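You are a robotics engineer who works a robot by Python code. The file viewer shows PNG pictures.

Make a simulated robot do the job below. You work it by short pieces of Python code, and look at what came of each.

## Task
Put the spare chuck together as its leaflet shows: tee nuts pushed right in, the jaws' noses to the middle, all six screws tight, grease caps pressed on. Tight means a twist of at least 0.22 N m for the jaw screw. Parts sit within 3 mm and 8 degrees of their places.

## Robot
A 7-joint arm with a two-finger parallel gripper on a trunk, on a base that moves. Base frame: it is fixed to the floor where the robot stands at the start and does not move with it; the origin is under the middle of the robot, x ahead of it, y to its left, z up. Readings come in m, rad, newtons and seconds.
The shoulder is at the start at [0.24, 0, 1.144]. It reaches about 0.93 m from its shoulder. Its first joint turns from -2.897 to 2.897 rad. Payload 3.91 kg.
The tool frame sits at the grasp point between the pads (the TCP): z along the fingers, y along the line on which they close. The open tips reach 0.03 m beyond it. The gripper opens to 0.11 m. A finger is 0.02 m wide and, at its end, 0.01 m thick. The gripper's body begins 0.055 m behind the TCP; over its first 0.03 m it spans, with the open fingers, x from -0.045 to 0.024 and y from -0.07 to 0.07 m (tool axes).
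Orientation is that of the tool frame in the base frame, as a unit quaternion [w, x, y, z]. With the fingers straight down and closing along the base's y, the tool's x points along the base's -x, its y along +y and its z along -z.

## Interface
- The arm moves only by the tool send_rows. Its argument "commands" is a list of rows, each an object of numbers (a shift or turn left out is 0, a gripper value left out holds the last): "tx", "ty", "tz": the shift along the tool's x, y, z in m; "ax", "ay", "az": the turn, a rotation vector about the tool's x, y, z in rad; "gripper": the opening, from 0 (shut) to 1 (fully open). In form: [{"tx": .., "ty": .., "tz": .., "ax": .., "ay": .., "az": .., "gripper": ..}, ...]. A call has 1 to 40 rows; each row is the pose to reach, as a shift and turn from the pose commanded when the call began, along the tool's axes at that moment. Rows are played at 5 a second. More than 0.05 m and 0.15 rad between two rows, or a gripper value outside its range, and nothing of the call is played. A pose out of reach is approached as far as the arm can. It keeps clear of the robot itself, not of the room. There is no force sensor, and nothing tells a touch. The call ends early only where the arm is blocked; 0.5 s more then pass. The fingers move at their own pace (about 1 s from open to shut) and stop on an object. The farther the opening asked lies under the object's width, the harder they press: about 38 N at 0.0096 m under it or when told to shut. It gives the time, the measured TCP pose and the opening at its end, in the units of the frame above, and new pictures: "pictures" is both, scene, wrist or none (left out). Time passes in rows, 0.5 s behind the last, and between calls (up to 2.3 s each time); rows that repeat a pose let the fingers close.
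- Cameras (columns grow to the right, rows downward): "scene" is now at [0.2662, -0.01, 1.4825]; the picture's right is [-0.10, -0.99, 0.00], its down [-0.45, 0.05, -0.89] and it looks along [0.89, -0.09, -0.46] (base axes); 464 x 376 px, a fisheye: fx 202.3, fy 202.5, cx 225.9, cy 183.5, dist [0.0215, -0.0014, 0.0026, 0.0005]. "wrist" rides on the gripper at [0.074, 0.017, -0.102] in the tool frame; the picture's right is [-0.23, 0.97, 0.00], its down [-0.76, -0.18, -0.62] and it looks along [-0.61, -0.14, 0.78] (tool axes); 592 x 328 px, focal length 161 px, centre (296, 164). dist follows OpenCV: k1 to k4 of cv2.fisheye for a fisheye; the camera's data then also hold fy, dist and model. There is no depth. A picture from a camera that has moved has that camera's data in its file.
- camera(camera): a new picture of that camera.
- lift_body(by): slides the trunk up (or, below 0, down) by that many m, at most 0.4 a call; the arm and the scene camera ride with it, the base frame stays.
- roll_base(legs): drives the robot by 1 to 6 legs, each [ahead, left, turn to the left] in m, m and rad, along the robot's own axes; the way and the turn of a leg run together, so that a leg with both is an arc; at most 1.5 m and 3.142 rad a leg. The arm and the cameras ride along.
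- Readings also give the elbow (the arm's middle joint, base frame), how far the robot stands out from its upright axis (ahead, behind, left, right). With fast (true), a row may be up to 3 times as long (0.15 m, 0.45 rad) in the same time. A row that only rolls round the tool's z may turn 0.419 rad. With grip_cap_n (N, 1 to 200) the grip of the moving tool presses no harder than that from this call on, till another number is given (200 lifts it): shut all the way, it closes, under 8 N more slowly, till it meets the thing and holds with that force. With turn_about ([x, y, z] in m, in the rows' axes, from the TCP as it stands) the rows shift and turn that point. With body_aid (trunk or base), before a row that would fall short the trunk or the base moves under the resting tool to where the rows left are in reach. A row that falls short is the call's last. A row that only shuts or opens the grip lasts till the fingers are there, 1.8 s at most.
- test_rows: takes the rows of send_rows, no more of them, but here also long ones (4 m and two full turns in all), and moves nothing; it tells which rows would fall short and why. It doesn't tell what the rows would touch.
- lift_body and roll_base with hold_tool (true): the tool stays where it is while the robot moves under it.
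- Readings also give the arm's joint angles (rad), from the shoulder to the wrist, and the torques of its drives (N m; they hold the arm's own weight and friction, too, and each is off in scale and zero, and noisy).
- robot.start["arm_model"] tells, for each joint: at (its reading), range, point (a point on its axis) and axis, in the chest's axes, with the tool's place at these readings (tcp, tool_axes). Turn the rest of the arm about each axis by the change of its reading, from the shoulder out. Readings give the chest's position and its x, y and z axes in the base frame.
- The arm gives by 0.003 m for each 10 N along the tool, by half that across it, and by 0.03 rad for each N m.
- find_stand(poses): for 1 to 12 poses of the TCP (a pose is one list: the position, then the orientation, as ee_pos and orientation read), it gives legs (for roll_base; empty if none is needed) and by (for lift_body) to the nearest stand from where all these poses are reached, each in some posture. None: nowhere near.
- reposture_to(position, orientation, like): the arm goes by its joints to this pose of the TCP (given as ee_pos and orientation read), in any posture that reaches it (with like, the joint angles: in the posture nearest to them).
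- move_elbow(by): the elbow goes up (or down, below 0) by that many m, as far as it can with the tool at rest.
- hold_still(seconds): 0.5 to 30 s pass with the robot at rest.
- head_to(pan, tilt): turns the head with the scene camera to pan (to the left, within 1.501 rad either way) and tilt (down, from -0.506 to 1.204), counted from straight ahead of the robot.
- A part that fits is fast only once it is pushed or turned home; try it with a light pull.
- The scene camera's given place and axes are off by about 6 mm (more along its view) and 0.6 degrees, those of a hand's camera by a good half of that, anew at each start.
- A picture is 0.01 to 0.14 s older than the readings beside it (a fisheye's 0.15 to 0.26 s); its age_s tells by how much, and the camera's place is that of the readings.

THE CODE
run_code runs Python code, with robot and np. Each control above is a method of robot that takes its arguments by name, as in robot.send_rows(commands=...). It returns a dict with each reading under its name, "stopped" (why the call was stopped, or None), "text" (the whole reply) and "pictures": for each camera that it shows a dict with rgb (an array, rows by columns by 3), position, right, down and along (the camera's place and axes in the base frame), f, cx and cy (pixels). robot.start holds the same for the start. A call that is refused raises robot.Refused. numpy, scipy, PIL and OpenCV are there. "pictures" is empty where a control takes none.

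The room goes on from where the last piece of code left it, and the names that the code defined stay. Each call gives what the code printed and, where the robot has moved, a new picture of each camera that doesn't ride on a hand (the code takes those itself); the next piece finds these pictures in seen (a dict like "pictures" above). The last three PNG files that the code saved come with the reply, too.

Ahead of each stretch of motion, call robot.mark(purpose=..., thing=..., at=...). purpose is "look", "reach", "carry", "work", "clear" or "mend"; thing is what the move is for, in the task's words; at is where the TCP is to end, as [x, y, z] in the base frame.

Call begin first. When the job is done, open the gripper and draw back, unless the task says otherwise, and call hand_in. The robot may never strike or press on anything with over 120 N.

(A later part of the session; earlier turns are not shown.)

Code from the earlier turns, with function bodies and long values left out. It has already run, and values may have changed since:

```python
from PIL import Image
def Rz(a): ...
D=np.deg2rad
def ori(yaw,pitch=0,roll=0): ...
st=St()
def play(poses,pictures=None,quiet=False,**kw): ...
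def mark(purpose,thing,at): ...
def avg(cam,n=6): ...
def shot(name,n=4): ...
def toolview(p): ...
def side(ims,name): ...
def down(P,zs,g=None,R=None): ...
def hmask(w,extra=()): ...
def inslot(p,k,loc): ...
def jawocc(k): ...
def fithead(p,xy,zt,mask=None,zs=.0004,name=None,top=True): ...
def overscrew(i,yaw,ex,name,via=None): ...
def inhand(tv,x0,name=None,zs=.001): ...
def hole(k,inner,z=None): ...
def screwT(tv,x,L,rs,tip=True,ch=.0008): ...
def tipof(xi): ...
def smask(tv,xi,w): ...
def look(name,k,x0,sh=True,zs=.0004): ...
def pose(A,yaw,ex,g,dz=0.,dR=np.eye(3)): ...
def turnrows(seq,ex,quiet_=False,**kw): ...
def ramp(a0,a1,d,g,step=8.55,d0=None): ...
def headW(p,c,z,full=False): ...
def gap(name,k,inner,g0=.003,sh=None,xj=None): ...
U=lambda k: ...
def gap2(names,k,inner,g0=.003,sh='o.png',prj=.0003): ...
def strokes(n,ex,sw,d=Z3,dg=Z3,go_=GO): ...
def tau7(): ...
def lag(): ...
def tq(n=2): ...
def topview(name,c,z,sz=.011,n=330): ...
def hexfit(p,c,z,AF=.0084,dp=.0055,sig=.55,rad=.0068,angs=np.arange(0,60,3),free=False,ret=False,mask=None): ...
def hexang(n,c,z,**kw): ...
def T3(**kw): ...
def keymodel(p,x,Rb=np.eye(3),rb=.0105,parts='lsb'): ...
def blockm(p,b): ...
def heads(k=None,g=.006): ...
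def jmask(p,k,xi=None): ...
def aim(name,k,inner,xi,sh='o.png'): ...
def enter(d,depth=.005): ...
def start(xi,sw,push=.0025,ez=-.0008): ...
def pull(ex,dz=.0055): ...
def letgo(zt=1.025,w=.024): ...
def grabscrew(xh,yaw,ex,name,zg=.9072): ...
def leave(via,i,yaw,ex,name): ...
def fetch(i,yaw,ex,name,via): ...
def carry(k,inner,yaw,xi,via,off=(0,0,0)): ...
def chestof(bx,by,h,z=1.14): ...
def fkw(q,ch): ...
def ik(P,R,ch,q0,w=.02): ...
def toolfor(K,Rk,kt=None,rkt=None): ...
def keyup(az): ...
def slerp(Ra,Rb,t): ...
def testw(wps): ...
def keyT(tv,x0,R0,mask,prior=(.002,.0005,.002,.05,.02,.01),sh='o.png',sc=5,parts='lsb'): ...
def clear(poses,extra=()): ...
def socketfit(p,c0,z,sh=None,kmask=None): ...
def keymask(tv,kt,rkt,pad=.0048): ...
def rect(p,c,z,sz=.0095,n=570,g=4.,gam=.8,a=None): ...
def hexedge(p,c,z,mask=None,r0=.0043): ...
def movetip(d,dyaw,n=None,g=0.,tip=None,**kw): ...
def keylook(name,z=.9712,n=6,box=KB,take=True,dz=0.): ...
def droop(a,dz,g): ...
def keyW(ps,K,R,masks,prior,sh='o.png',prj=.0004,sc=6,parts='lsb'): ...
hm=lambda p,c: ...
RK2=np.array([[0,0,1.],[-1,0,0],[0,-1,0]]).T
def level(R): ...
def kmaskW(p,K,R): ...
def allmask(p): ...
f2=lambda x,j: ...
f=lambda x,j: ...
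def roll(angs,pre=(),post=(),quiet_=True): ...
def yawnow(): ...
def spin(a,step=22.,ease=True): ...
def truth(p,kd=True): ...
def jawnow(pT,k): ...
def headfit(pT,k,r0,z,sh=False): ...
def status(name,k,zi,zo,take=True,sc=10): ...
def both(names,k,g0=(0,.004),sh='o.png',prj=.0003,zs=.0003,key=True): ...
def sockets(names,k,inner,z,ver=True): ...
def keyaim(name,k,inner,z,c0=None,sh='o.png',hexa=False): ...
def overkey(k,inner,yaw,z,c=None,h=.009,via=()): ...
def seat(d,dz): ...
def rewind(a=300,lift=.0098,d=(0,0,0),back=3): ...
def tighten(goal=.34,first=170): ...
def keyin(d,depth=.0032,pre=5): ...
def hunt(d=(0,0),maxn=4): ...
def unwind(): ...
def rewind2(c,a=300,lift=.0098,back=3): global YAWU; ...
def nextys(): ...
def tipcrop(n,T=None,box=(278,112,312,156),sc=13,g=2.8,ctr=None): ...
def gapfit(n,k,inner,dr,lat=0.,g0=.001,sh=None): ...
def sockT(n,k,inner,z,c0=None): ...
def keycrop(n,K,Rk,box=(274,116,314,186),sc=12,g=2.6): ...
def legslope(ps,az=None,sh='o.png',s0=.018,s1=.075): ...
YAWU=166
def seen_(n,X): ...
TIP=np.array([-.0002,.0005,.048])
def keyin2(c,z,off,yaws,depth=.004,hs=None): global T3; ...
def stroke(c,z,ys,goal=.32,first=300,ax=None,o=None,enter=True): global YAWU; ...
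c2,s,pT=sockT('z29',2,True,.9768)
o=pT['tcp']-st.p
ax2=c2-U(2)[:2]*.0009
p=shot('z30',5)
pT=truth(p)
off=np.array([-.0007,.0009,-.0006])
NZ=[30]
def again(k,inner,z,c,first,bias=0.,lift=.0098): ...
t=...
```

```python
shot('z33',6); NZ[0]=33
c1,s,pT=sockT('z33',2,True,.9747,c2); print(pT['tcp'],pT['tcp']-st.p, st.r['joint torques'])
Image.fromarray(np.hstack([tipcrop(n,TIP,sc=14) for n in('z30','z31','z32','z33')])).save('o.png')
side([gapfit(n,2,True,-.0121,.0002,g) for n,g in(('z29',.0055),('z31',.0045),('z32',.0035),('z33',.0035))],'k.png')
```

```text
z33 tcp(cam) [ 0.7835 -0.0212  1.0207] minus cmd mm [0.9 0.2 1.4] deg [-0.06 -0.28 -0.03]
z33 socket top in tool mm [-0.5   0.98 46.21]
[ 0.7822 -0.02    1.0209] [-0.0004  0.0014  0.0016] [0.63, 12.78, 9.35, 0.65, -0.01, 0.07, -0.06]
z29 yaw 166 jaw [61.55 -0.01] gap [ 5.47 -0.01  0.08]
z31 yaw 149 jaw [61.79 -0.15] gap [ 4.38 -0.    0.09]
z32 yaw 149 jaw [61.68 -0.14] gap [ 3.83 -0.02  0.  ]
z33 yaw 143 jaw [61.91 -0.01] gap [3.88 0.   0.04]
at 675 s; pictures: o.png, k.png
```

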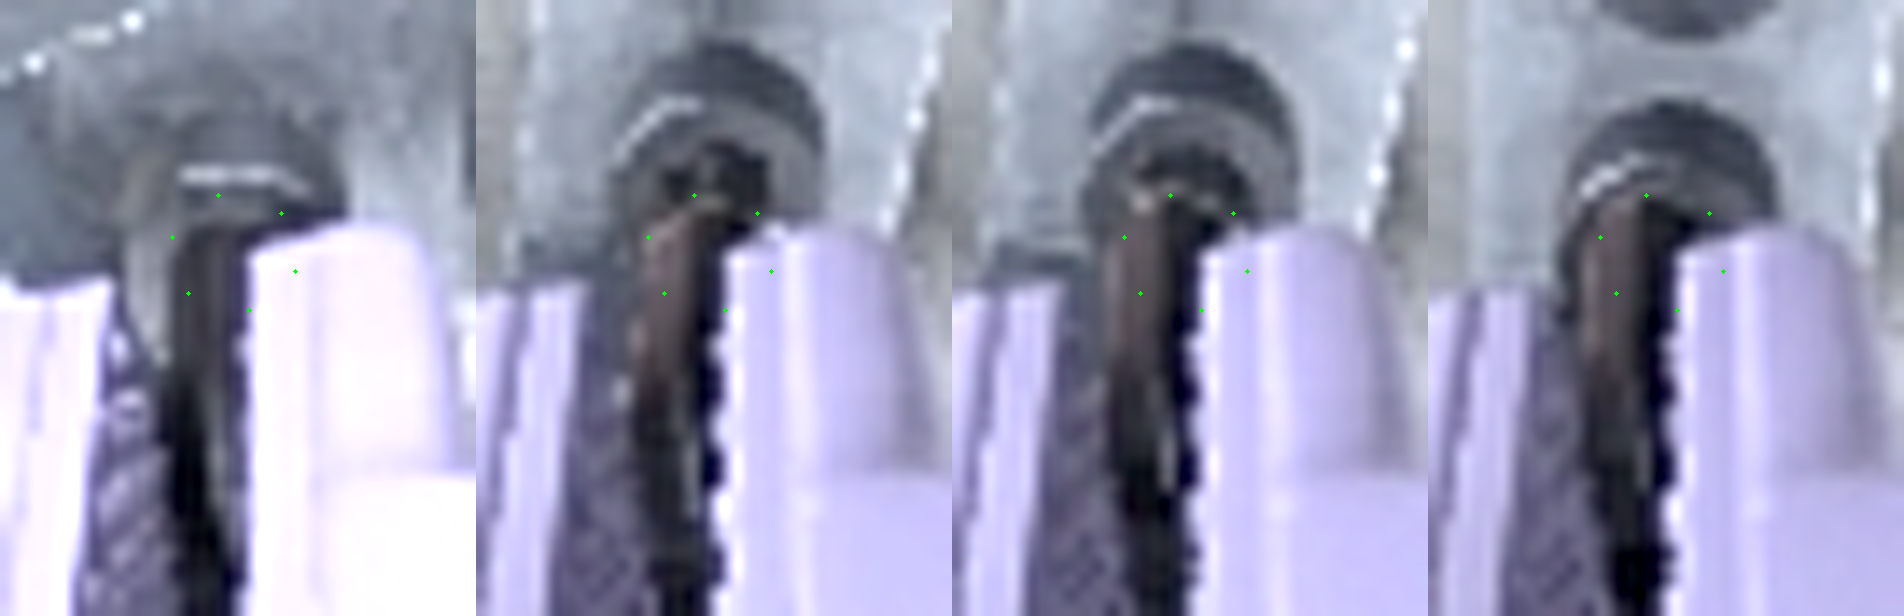

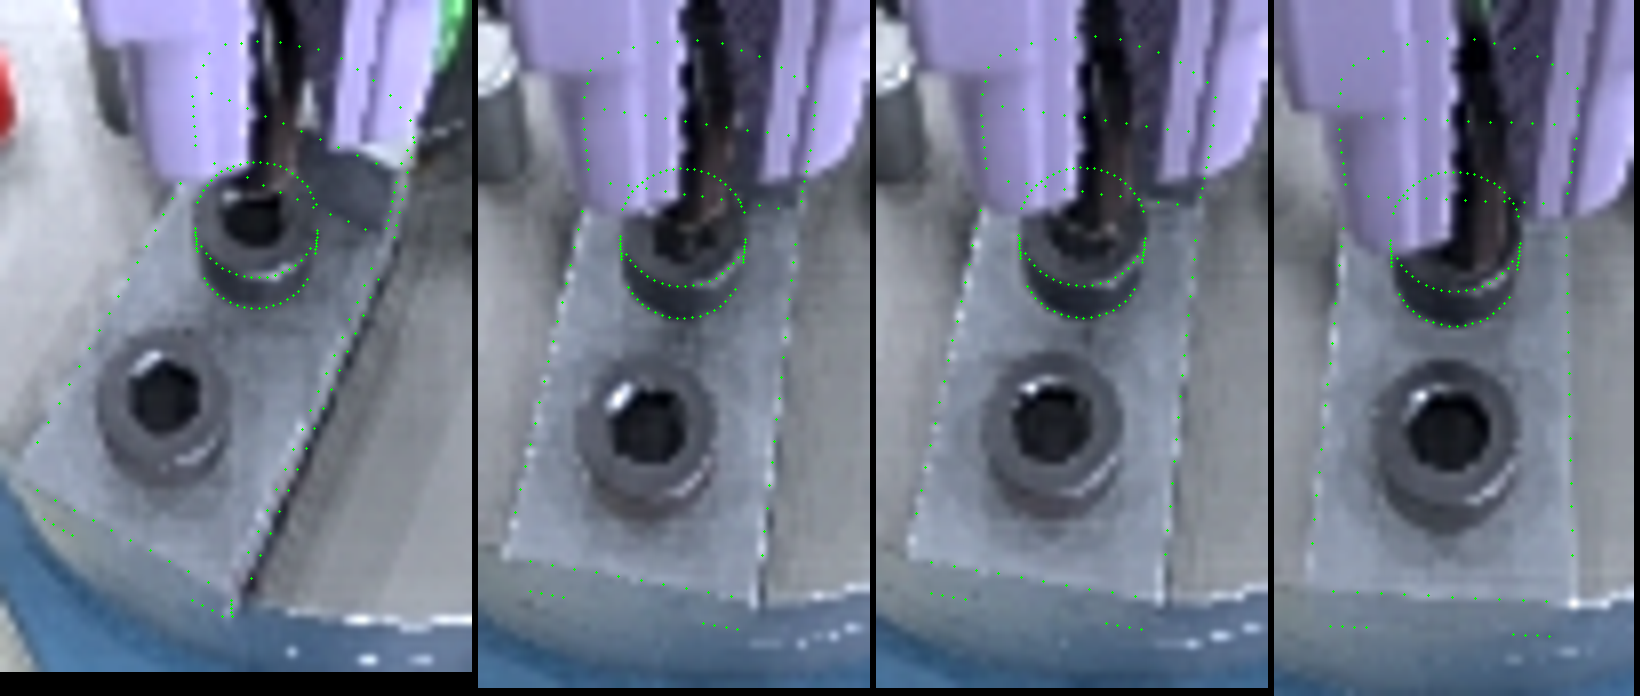

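```python
TIP=np.array([.0003,-.0002,.048])
cc=c1-(pT['tcp']-st.p)[:2]+off[:2]; print((cc-c2)*1e3)
cc=(cc+c2+[-.00005,-.00048])/2
R=ori(148,0); P=np.r_[cc,.975+.001]-R@TIP-off; print((P-st.p)*1e3); mark('mend','hex key',P)
play([(st.p+[0,0,.004],st.R,0.),(P,R,0.)],quiet=True)
ok=keyin2(cc,.975,off,[149,146,141],hs=[-.0008,-.0022,-.004]); YAWU=141; print(ok)
shot('z34',6); NZ[0]=34
c1,s,pT=sockT('z34',2,True,.975,c2)
Image.fromarray(np.hstack([tipcrop(n,TIP,sc=14) for n in('z30','z32','z33','z34')])).save('o.png')
```

```text
[-0.3444 -0.6151]
[-0.9845 -0.4707  5.3   ]
in: z err -0.7 -> 1.0 mm, tau3 10.7 -> 9.0 [-0.14, -0.18] grip 0.0073 cmd [ 0.7817 -0.0218  1.0196]
False
z34 tcp(cam) [ 0.7832 -0.0226  1.0212] minus cmd mm [ 1.6 -0.8  1.6] deg [ 0.14 -0.1  -0.  ]
z34 socket top in tool mm [ 0.01  0.32 45.81]
at 677 s; pictures: scene, o.png
```

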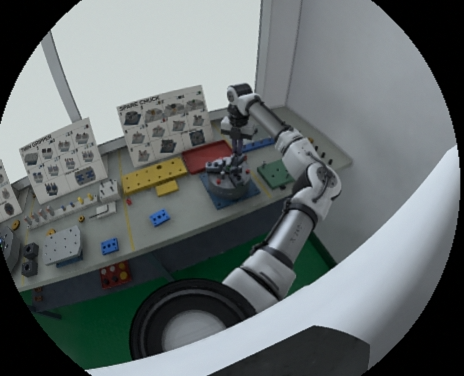

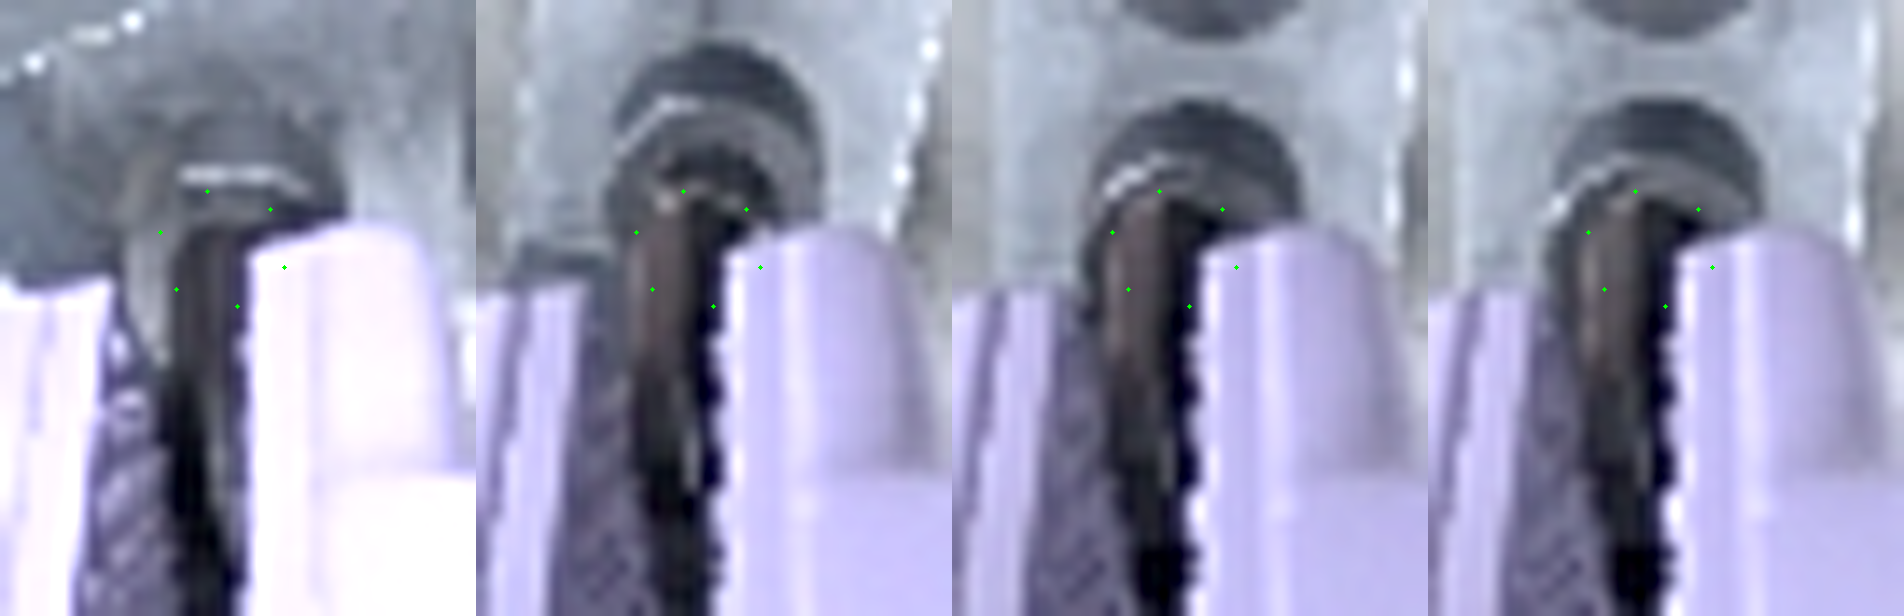

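```python
dd=(st.R@[-.0002,.0009,0])[:2]; y0=yawnow(); mark('mend','hex key',st.p+np.r_[dd,0])
ok=hunt(dd,maxn=1); YAWU+=yawnow()-y0; print(ok,YAWU)
shot('z35',6); NZ[0]=35
c1,s,pT=sockT('z35',2,True,.975,c2); print(pT['tcp']-st.p)
Image.fromarray(np.hstack([tipcrop(n,TIP,sc=14) for n in('z30','z33','z34','z35')])).save('o.png')
```

```text
key 33 z 1.0214 err 1.8 tau3 9.12 tau7 0.04
False 123.00000000000001
z35 tcp(cam) [ 0.7805 -0.0219  1.0194] minus cmd mm [-0.4  0.5 -0.2] deg [-0.02 -0.08 -0.09]
z35 socket top in tool mm [-0.08 -0.47 45.15]
[-0.0003  0.0011  0.0005]
at 678 s; pictures: scene, o.png
```

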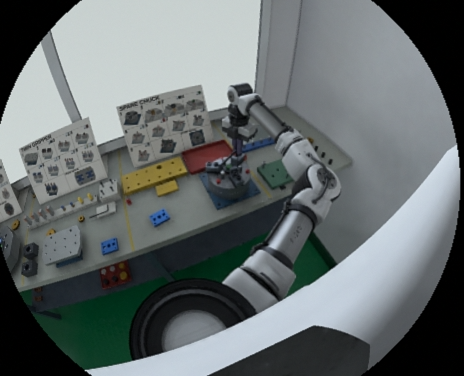

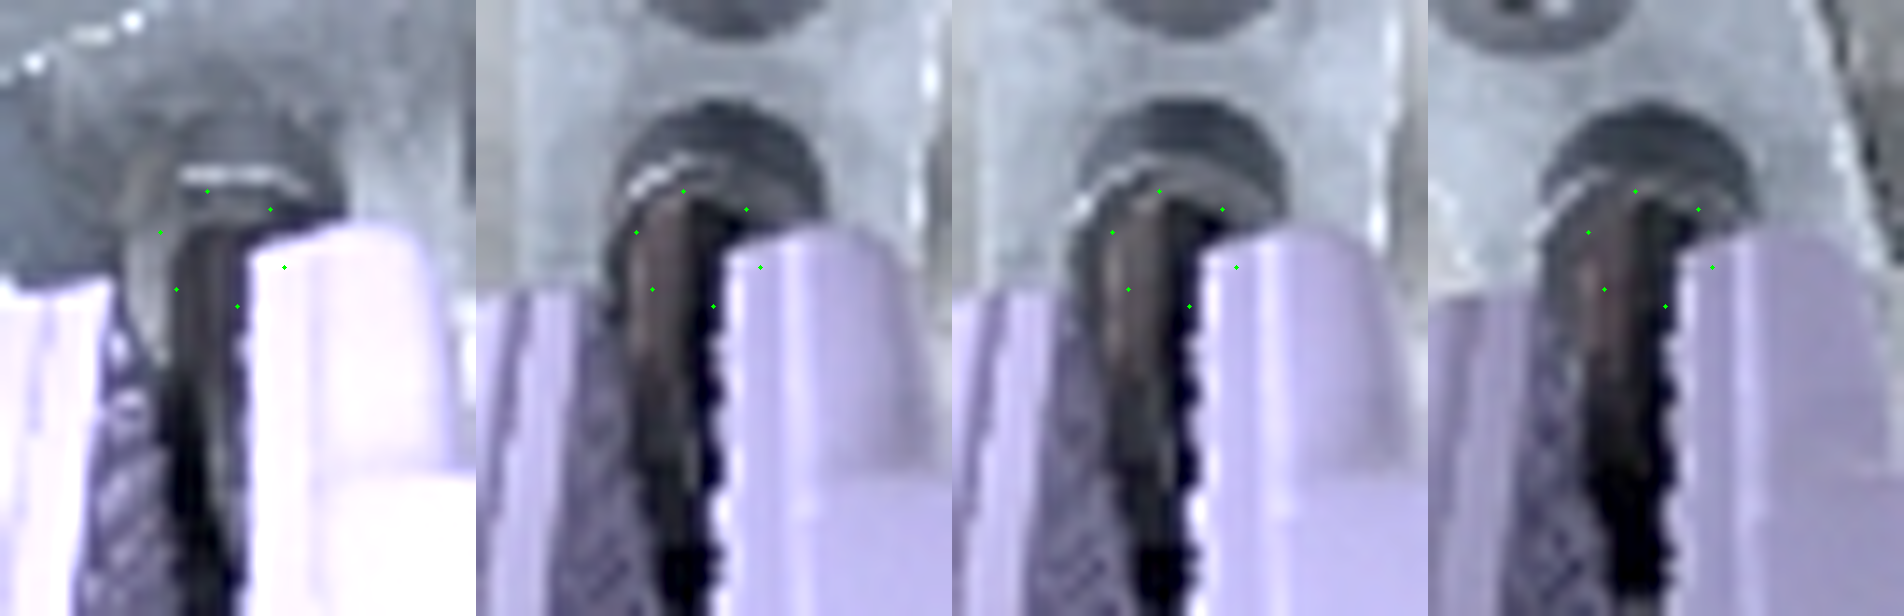

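```python
y0=yawnow(); ok=hunt((0,0),maxn=3); YAWU+=yawnow()-y0; print(ok,YAWU)
shot('z36',6); NZ[0]=36
c1,s,pT=sockT('z36',2,True,.975,c2); print(pT['tcp']-st.p)
Image.fromarray(np.hstack([tipcrop(n,TIP,sc=14) for n in('z30','z34','z35','z36')])).save('o.png')
```

```text
key 15 z 1.0213 err 1.7 tau3 7.26 tau7 0.06
key 57 z 1.0211 err 1.5 tau3 7.95 tau7 0.04
key 39 z 1.0201 err 0.5 tau3 8.27 tau7 0.01
False 69.00000000000001
z36 tcp(cam) [ 0.7814 -0.022   1.0194] minus cmd mm [ 0.5  0.4 -0.2] deg [-0.18  0.21  0.04]
z36 socket top in tool mm [-0.17  0.62 45.48]
[0.0012 0.0009 0.0009]
at 680 s; pictures: scene, o.png
```

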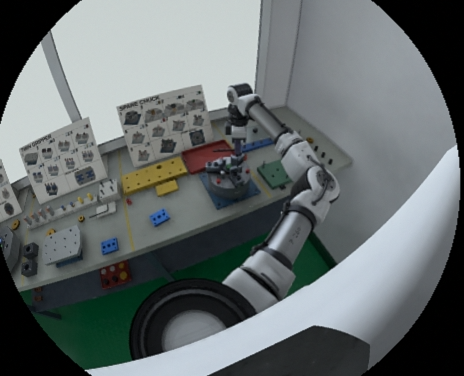

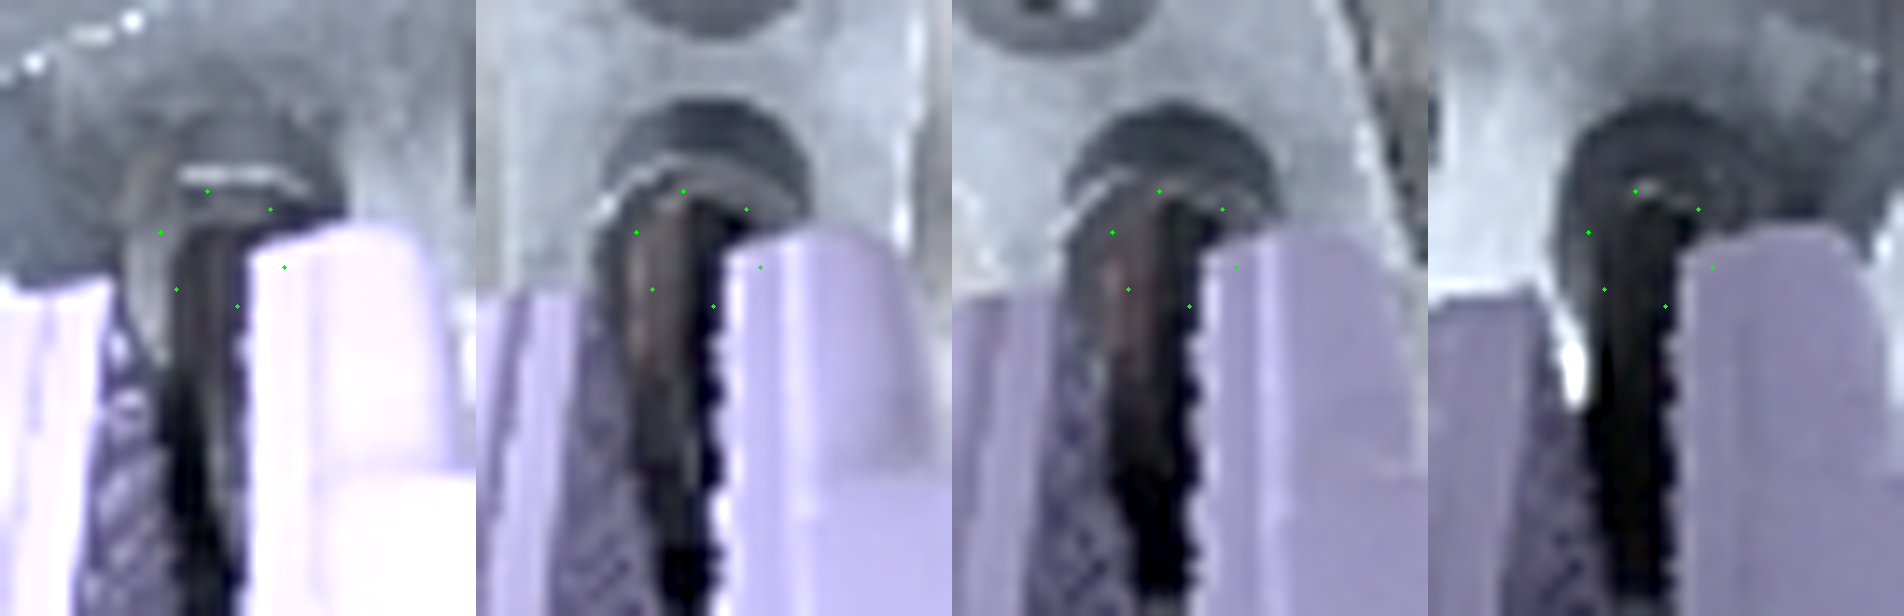

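```python
TIP=np.array([.0011,-.0002,.0463]); cc=c2+[-.0001,-.0005]
R=ori(149,0); P=np.r_[cc,.975+.0075]-R@TIP-off; mark('mend','hex key',P)
play([(np.r_[P[:2],st.p[2]+.005],st.R,0.),(P,st.R,0.)],quiet=True); roll(spin(-80)); YAWU=149
shot('z37',8); NZ[0]=37
c1,s,pT=sockT('z37',2,True,.975,c2); print(pT['tcp']-st.p)
d,c1_,pT=keyaim('z38',2,True,.975,c2,hexa=True); NZ[0]=38
Image.fromarray(np.hstack([tipcrop(n,TIP,sc=14) for n in('z31','z32','z37','z38')])).save('k.png')
```

```text
t 683.4 turned -80 yaw 149 q7 -2.36 tau7 0.005 lag 0.04 grip 7.3  dz -0.4 tau3 10.6 tau5,6 [0.08, -0.07] 
z37 tcp(cam) [ 0.7813 -0.0205  1.0276] minus cmd mm [ 0.2  0.9 -1.8] deg [0.06 0.   0.07]
z37 socket top in tool mm [ 1.15  0.58 53.22]
[-0.0003  0.0015 -0.0012]
z38 tcp(cam) [ 0.7813 -0.0205  1.0276] minus cmd mm [ 0.2  0.9 -1.8] deg [0.06 0.   0.07]
head r,lat [50.06  0.15] socket-tip mm [-0.19 -0.73 -6.94] true-cmd [-0.3  1.5 -1.2]
hex (np.float64(17.123785306011733), np.float64(0.21855158138868375)) key 59.0
at 683 s; pictures: scene, o.png, k.png
```

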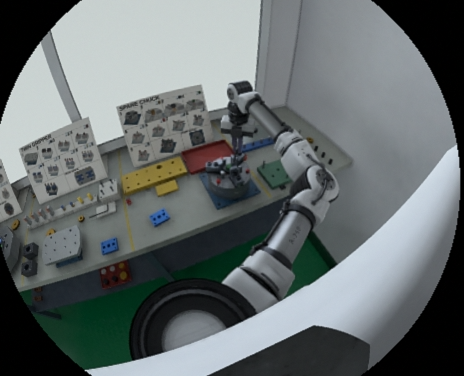

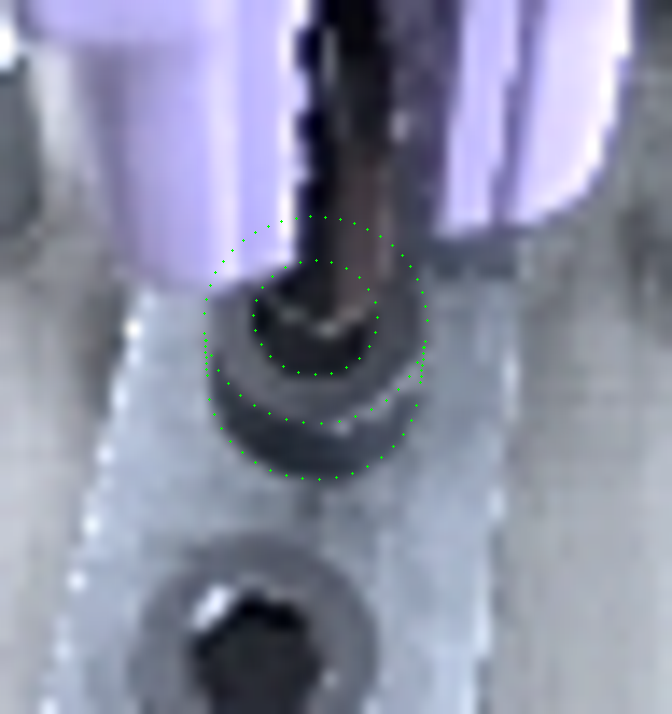

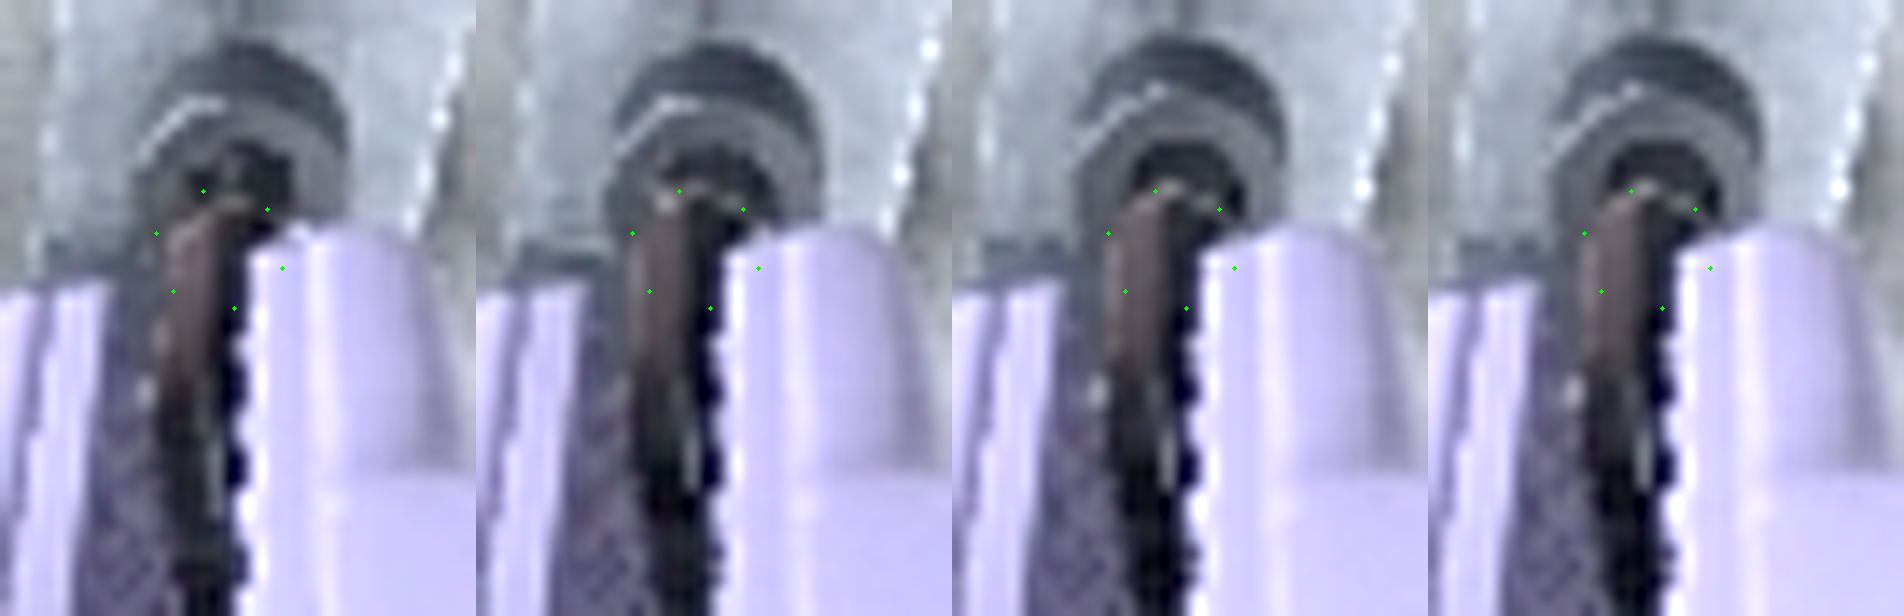

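```python
ims=[]
for n,z in(('z31',.9757),('z32',.975),('z37',.975)):
    c,s,p=sockT(n,2,True,z,c2); tv=toolview(p)
    m=hmask(p['gw']+.001)&keymask(tv,np.r_[TIP[:2],TIP[2]-.0313],RK2,pad=.0052)
    print(hexfit(p,c,z,AF=.00825,dp=.0058,sig=.48,angs=np.arange(0,60,6),rad=.0064,mask=m)[:2])
    ims.append(rect(p,c,z,n=500,a=2.4))
Image.fromarray(np.hstack(ims)).save('o.png')
```

```text
z31 socket top in tool mm [ 0.68  1.25 53.37]
(np.float64(57.81649478659538), np.float64(0.1669363442383717))
z32 socket top in tool mm [ 0.83  1.2  52.76]
(np.float64(18.083340572186447), np.float64(0.15533145514601887))
z37 socket top in tool mm [ 1.15  0.58 53.22]
(np.float64(17.574638586601356), np.float64(0.23772212802027837))
at 683 s; pictures: o.png
```

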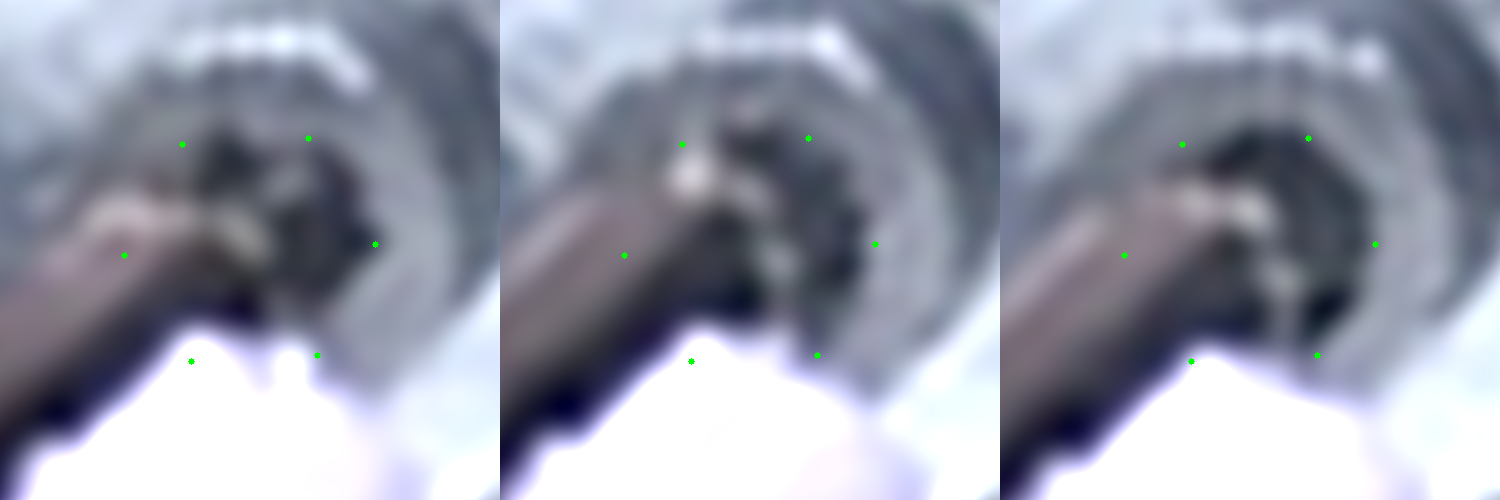

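```python
TIP=np.array([.0011,-.0001,.0463]); o=pT['tcp']-st.p; o[2]=-.0008
ok=keyin2(c1,.975,o,[157,165,168,167,164],hs=[.005,.0025,-.0008,-.0022,-.004]); YAWU=164; print(ok)
if ok:
    t=stroke(c2,.975,None,first=325,ax=c2-U(2)[:2]*.0006,enter=False); print(t,YAWU)
```

```text
in: z err -0.4 -> 3.2 mm, tau3 10.6 -> 8.2 [0.03, -0.03] grip 0.0073 cmd [ 0.7807 -0.0223  1.0181]
False
at 685 s; pictures: scene
```

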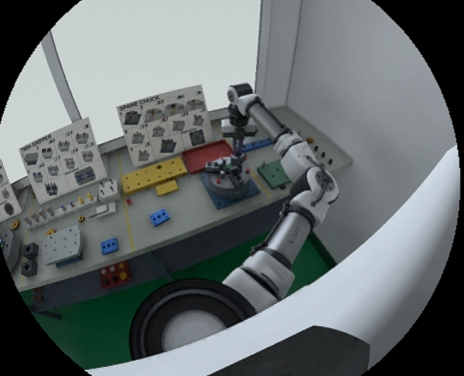

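```python
shot('z39',8); NZ[0]=39
c1,s,pT=sockT('z39',2,True,.975,c2); print(pT['tcp'],pT['tcp']-st.p,st.r['ee_pos'],st.r['joint torques'])
def crop2(n,T=None,box=(280,114,310,146),sc=20,g=3.6):
    return tipcrop(n,T,box=box,sc=sc,g=g)
Image.fromarray(np.hstack([crop2(n,TIP) for n in('z30','z37','z39')])).save('o.png')
side([gapfit(n,2,True,-.0121,.0002,g) for n,g in(('z37',.0035),('z39',.0035))],'k.png')
```

```text
z39 tcp(cam) [ 0.7807 -0.021   1.0208] minus cmd mm [-0.   1.3  2.7] deg [ 0.04 -0.13  0.2 ]
z39 socket top in tool mm [ 1.15 -1.01 46.14]
[ 0.7799 -0.0215  1.0211] [-0.0008  0.0007  0.003 ] [0.782, -0.0233, 1.0213] [0.61, 11.88, 8.2, 0.68, 0.03, -0.03, 0.0]
z37 yaw 149 jaw [62.05 -0.13] gap [ 3.68 -0.01 -0.01]
Traceback (most recent call last):
  File "code228", line 6, in gapfit
    xj=quiet(efit,fj,np.r_[.0615,0,0],[p],[wmask(p,mj,heads(k))],prior=[.003,.002,.005],srs=(2.5,2,1.5,1.2))
  File "code91", line 10, in quiet
    with contextlib.redirect_stdout(io.StringIO()): return f(*a,**k)
                                                           ~^^^^^^^^
  File "code25", line 42, in efit
    s=least_squares(res,x,x_scale=1e-3); x=s.x
  File "code25", line 39, in res
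    r=[(((proj(p,model(x,j)[0])-E[j][0])*E[j][1]).sum(1)[E[j][2]])/.25 for j,p in enumerate(pics)]
          ~~~~~~~~~~~~~~~~~~~~~^~~~~~~~
ValueError: operands could not be broadcast together with shapes (100,2) (129,2)
at 685 s; pictures: o.png
```

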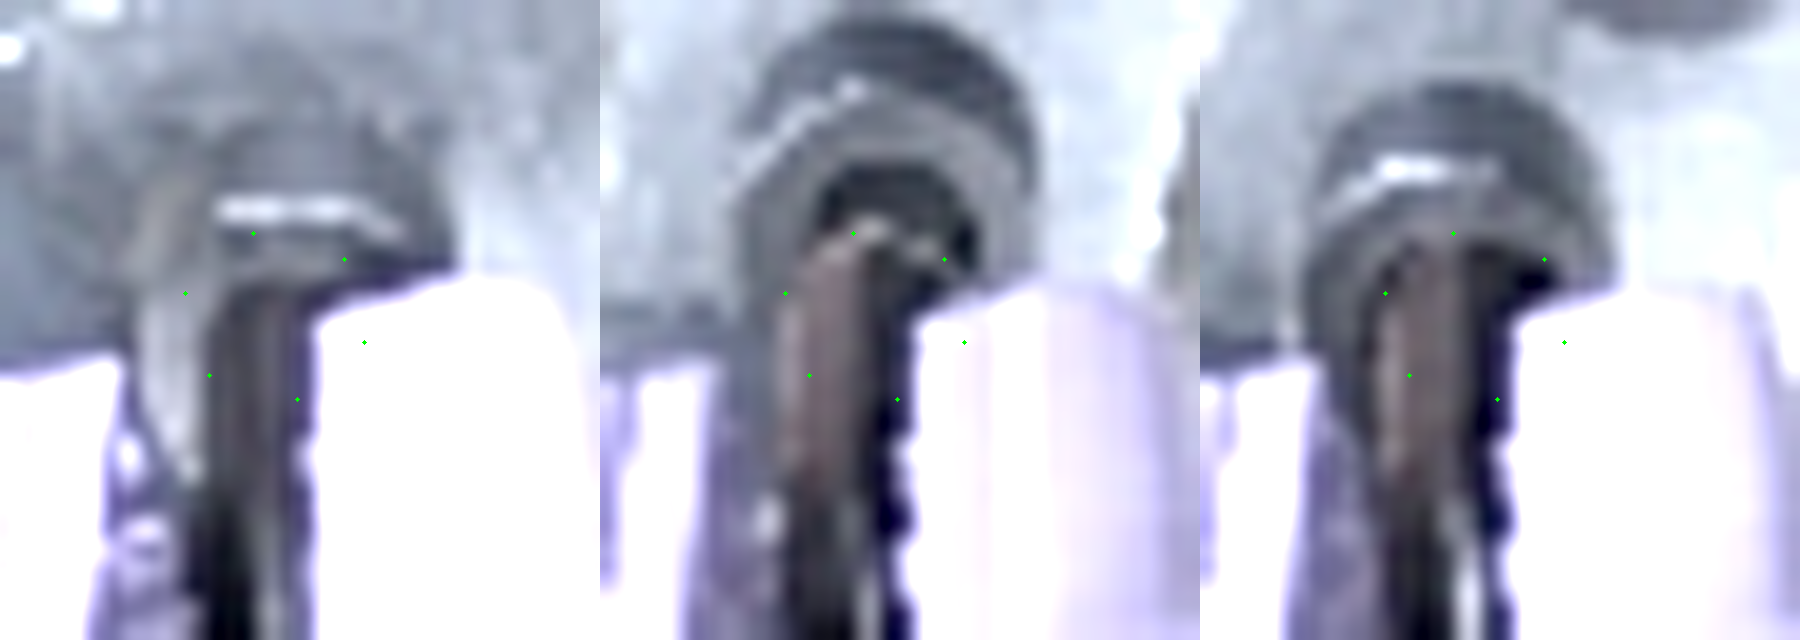

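```python
def slide(dT,up=0.,wig=(-3,3,0)):
    "slide the tip by dT (tool x,y) while wiggling about it"
    T0=st.p+st.R@TIP; R0=st.R.copy(); dW=R0@np.r_[dT,0]; out=[]
    for i,a in enumerate(wig):
        R=R0@Rz(D(a)); out.append((T0+dW*min(1,(i+1)/(len(wig)-.5))+[0,0,up]-R@TIP,R,0.))
    mark('mend','hex key',out[-1][0]); r=play(out,quiet=True); e=r['ee_pos']-st.p
    print('slid',np.round(e*1e3,1),r['joint torques']); return r
slide([0,-.0011],.0008,wig=(-3,-6,-2))
YAWU=yawnow()%360
shot('z40',8); NZ[0]=40
c1,s,pT=sockT('z40',2,True,.975,c2); print(pT['tcp'],pT['tcp']-st.p,YAWU)
Image.fromarray(np.hstack([crop2(n,TIP) for n in('z30','z39','z40')])).save('o.png')
```

```text
slid [1.8 0.8 1.5] [0.72, 12.82, 9.37, 0.75, 0.11, 0.15, -0.06]
z40 tcp(cam) [ 0.7807 -0.0215  1.0204] minus cmd mm [-0.3 -0.2  1.5] deg [-0.15  0.07 -0.02]
z40 socket top in tool mm [ 1.2   0.62 45.55]
[ 0.7804 -0.0198  1.0206] [-0.0006  0.0014  0.0017] 166.0
at 686 s; pictures: scene, o.png
```

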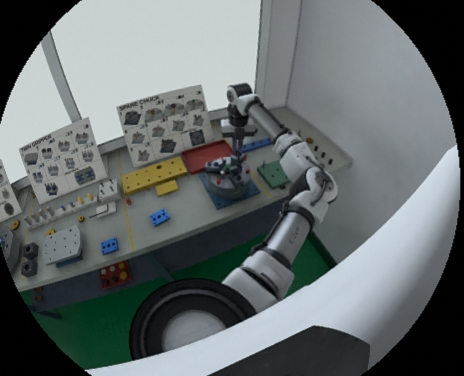

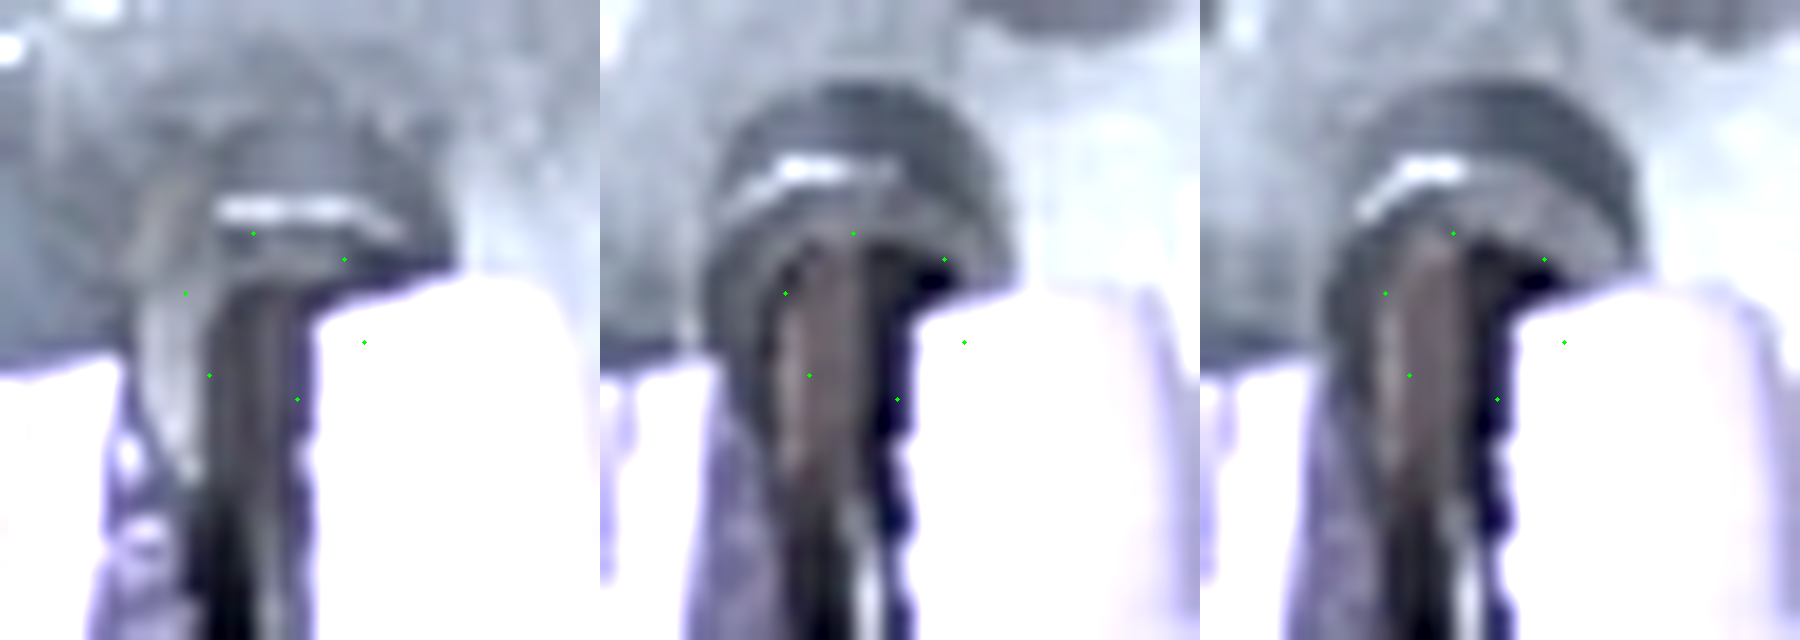

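```python
slide([0,.0006],0.,wig=(3,7,11,15,19))
YAWU=yawnow()%360
shot('z41',8); NZ[0]=41
c1,s,pT=sockT('z41',2,True,.975,c2); print(pT['tcp'],pT['tcp']-st.p,YAWU)
Image.fromarray(np.hstack([crop2(n,TIP) for n in('z39','z40','z41')])).save('o.png')
```

```text
slid [-0.2 -0.9  0. ] [0.94, 14.18, 11.46, 0.35, 0.1, 0.01, -0.02]
z41 tcp(cam) [ 0.78   -0.021   1.0186] minus cmd mm [-1.   0.5 -0.3] deg [ 0.15 -0.04 -0.12]
z41 socket top in tool mm [ 1.27  0.3  43.37]
[ 0.7804 -0.0203  1.0184] [-0.0006  0.0012 -0.0005] 147.00000000000003
at 687 s; pictures: scene, o.png
```

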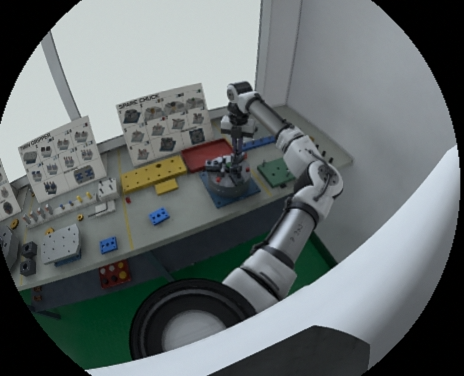

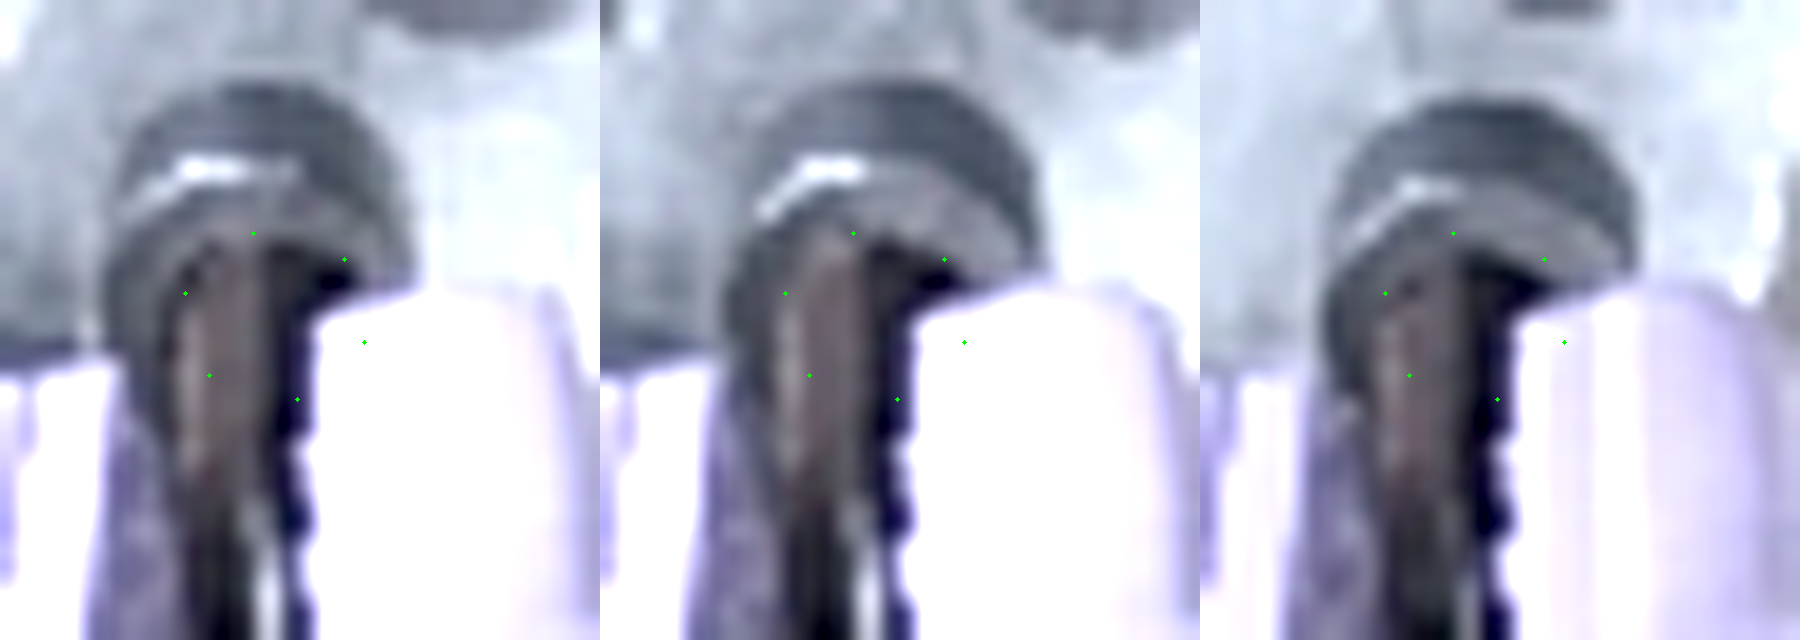

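```python
TIP=np.array([.0012,.0001,.0458]); AXR=np.array([.0009,.0005,.0458]); FLOOR=.0421
def turn(k,z,first,bias=0.,goal=.32):
    "key is in: seat it with the wrist's real axis on the screw and turn"
    global YAWU,XY
    XY=st.p[:2].copy()
    dxy=(st.R@(TIP-AXR))[:2]*.7-U(k)[:2]*bias; zc=max(z+FLOOR,1.0134)+.0007
    r=seat(dxy,st.p[2]-zc); e=r['ee_pos']-st.p; print('seated',r['joint torques'],np.round(e*1e3,1))
    q0=st.r['joint angles'][6]
    t=tighten(goal,first); YAWU-=np.rad2deg(st.r['joint angles'][6]-q0); YAWU=yawnow()+360*np.round((YAWU-yawnow())/360)
    return t
def back(k,inner,z,c,a=300,lift=.0075,bk=5):
    "out, wind back, look; returns the tip's error in the tool's axes"
    global YAWU
    R=st.R@Rz(D(-bk)); P=np.r_[XY,st.p[2]]; mark('work','screw',P)
    play([(P+[0,0,.0005],R,0.)]+down(P,[P[2]+lift*.55,P[2]+lift],0.,R),quiet=True); roll(spin(-a)); YAWU+=a+bk
    NZ[0]+=1; n='z%d'%NZ[0]; shot(n,5); c1,s,pT=sockT(n,k,inner,z,c); e=s-TIP; print('socket - tip (tool)',np.round(e*1e3,2))
    return e
t=turn(2,.975,305,.0005); print(t,YAWU)
if t is False:
    e=back(2,True,.9741,c2)
    Image.fromarray(np.hstack([crop2(n,TIP) for n in('z37','z%d'%NZ[0])])).save('o.png')
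```

```text
seated [-0.48, 13.52, 9.84, 0.38, 0.15, -0.15, -0.04] [ 0.9 -0.2 -0.8]
t 691.3 turned 301 yaw -154 q7 2.92 tau7 0.025 lag 0.04 grip 7.3  dz -0.4 tau3 11.3 tau5,6 [0.08, 0.17] 
False -153.68825088465604
t 696.5 turned -300 yaw 151 q7 -2.40 tau7 0.005 lag -0.02 grip 7.3  dz 0.2 tau3 10.4 tau5,6 [0.04, 0.04] 
z42 tcp(cam) [ 0.7804 -0.0208  1.0241] minus cmd mm [-0.6  0.7 -1.2] deg [-0.1   0.03 -0.07]
z42 socket top in tool mm [ 1.57 -0.03 50.41]
socket - tip (tool) [ 0.37 -0.13  4.61]
at 696 s; pictures: scene, o.png
```

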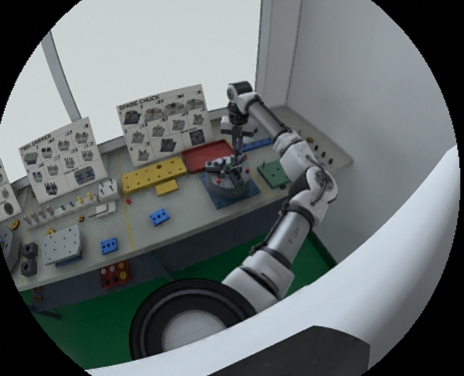

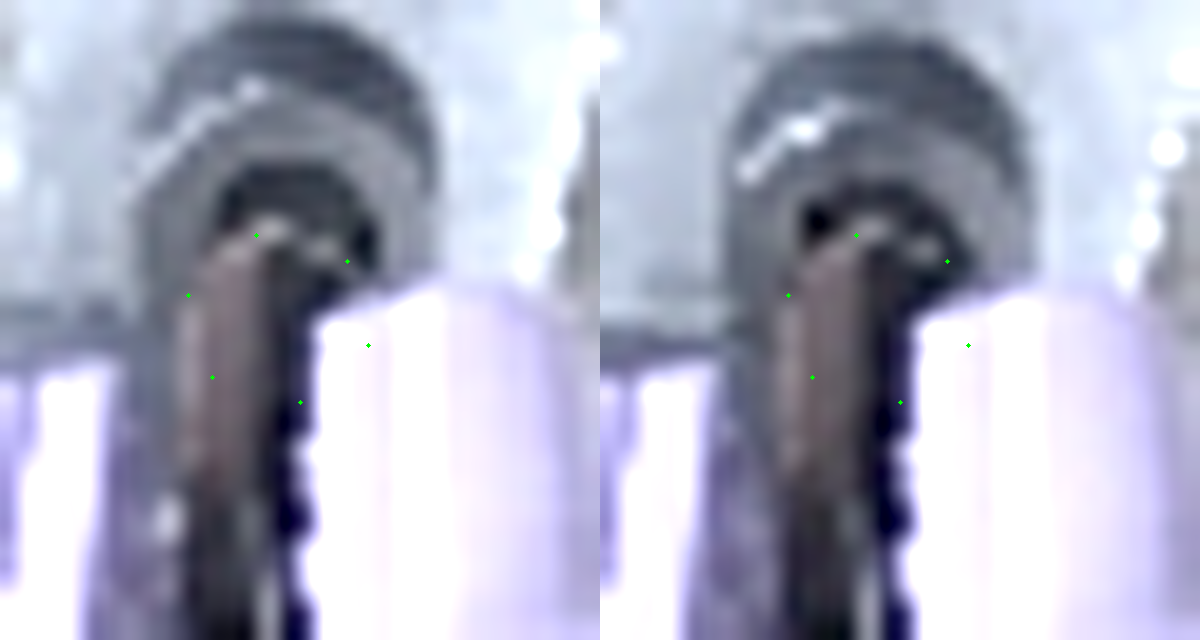

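```python
def enter(e,gain=.6,dy=(2,2,-1,-4)):
    global YAWU
    t0=st.r['joint torques'][2]; d=st.R@np.r_[e[:2]*gain,0]; zr=st.p[2]-e[2]; y0=yawnow()
    hs=[.0015,-.0008,-.002,-.0033]
    if e[2]>.008: hs=[e[2]*.55]+hs; dy=(dy[0]/2,)+tuple(dy)
    out=[(np.r_[st.p[:2]+d[:2],zr+h],ori(y0+a,0),0.) for h,a in zip(hs,dy)]
    mark('work','screw',out[-1][0]); r=play(out,quiet=True); YAWU+=dy[-1]; er=r['ee_pos'][2]-st.p[2]
    NZ[0]+=1; n='z%d'%NZ[0]; p=shot(n,3); zt=truth(p)['tcp'][2]-st.p[2]
    print('in: z err %.1f (cam %.1f) tau3 %.1f -> %.1f'%(er*1e3,zt*1e3,t0,r['joint torques'][2]),r['joint torques'][4:6])
    return (t0-r['joint torques'][2])+(er+zt+.0007)*400<1.8
ok=enter(e); print(ok)
if ok:
    t=turn(2,.9741,305,.0005); print(t,YAWU)
    if t is False and tau7()<.08:
        e=back(2,True,.9731,c2); side([gapfit('z%d'%NZ[0],2,True,-.0121,.0002,.002)],'k.png')
        Image.fromarray(np.hstack([crop2(n,TIP) for n in('z42','z%d'%NZ[0])])).save('o.png')
```

```text
z43 tcp(cam) [ 0.7809 -0.0201  1.0155] minus cmd mm [-0.3  1.4 -1.9] deg [-0.05  0.14  0.19]
in: z err 0.7 (cam -1.0) tau3 10.4 -> 10.6 [-0.07, -0.03]
True
seated [0.57, 13.82, 10.28, 1.0, -0.07, 0.07, -0.03] [-0.7  0.1  1.2]
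t 701.4 turned 302 yaw -154 q7 2.93 tau7 0.015 lag 0.01 grip 7.3  dz -0.9 tau3 10.8 tau5,6 [0.06, 0.96] 
False -154.46512158006064
t 705.7 turned -300 yaw 151 q7 -2.39 tau7 -0.005 lag -0.08 grip 7.3  dz -0.5 tau3 10.5 tau5,6 [-0.02, 0.12] 
z44 tcp(cam) [ 0.7817 -0.0204  1.0228] minus cmd mm [ 0.5  1.1 -1.6] deg [0.04 0.03 0.13]
z44 socket top in tool mm [ 1.1   0.14 50.28]
socket - tip (tool) [-0.1   0.04  4.48]
z44 yaw 151 jaw [61.9  -0.06] gap [ 1.79 -0.02  0.05]
at 706 s; pictures: scene, k.png, o.png
```

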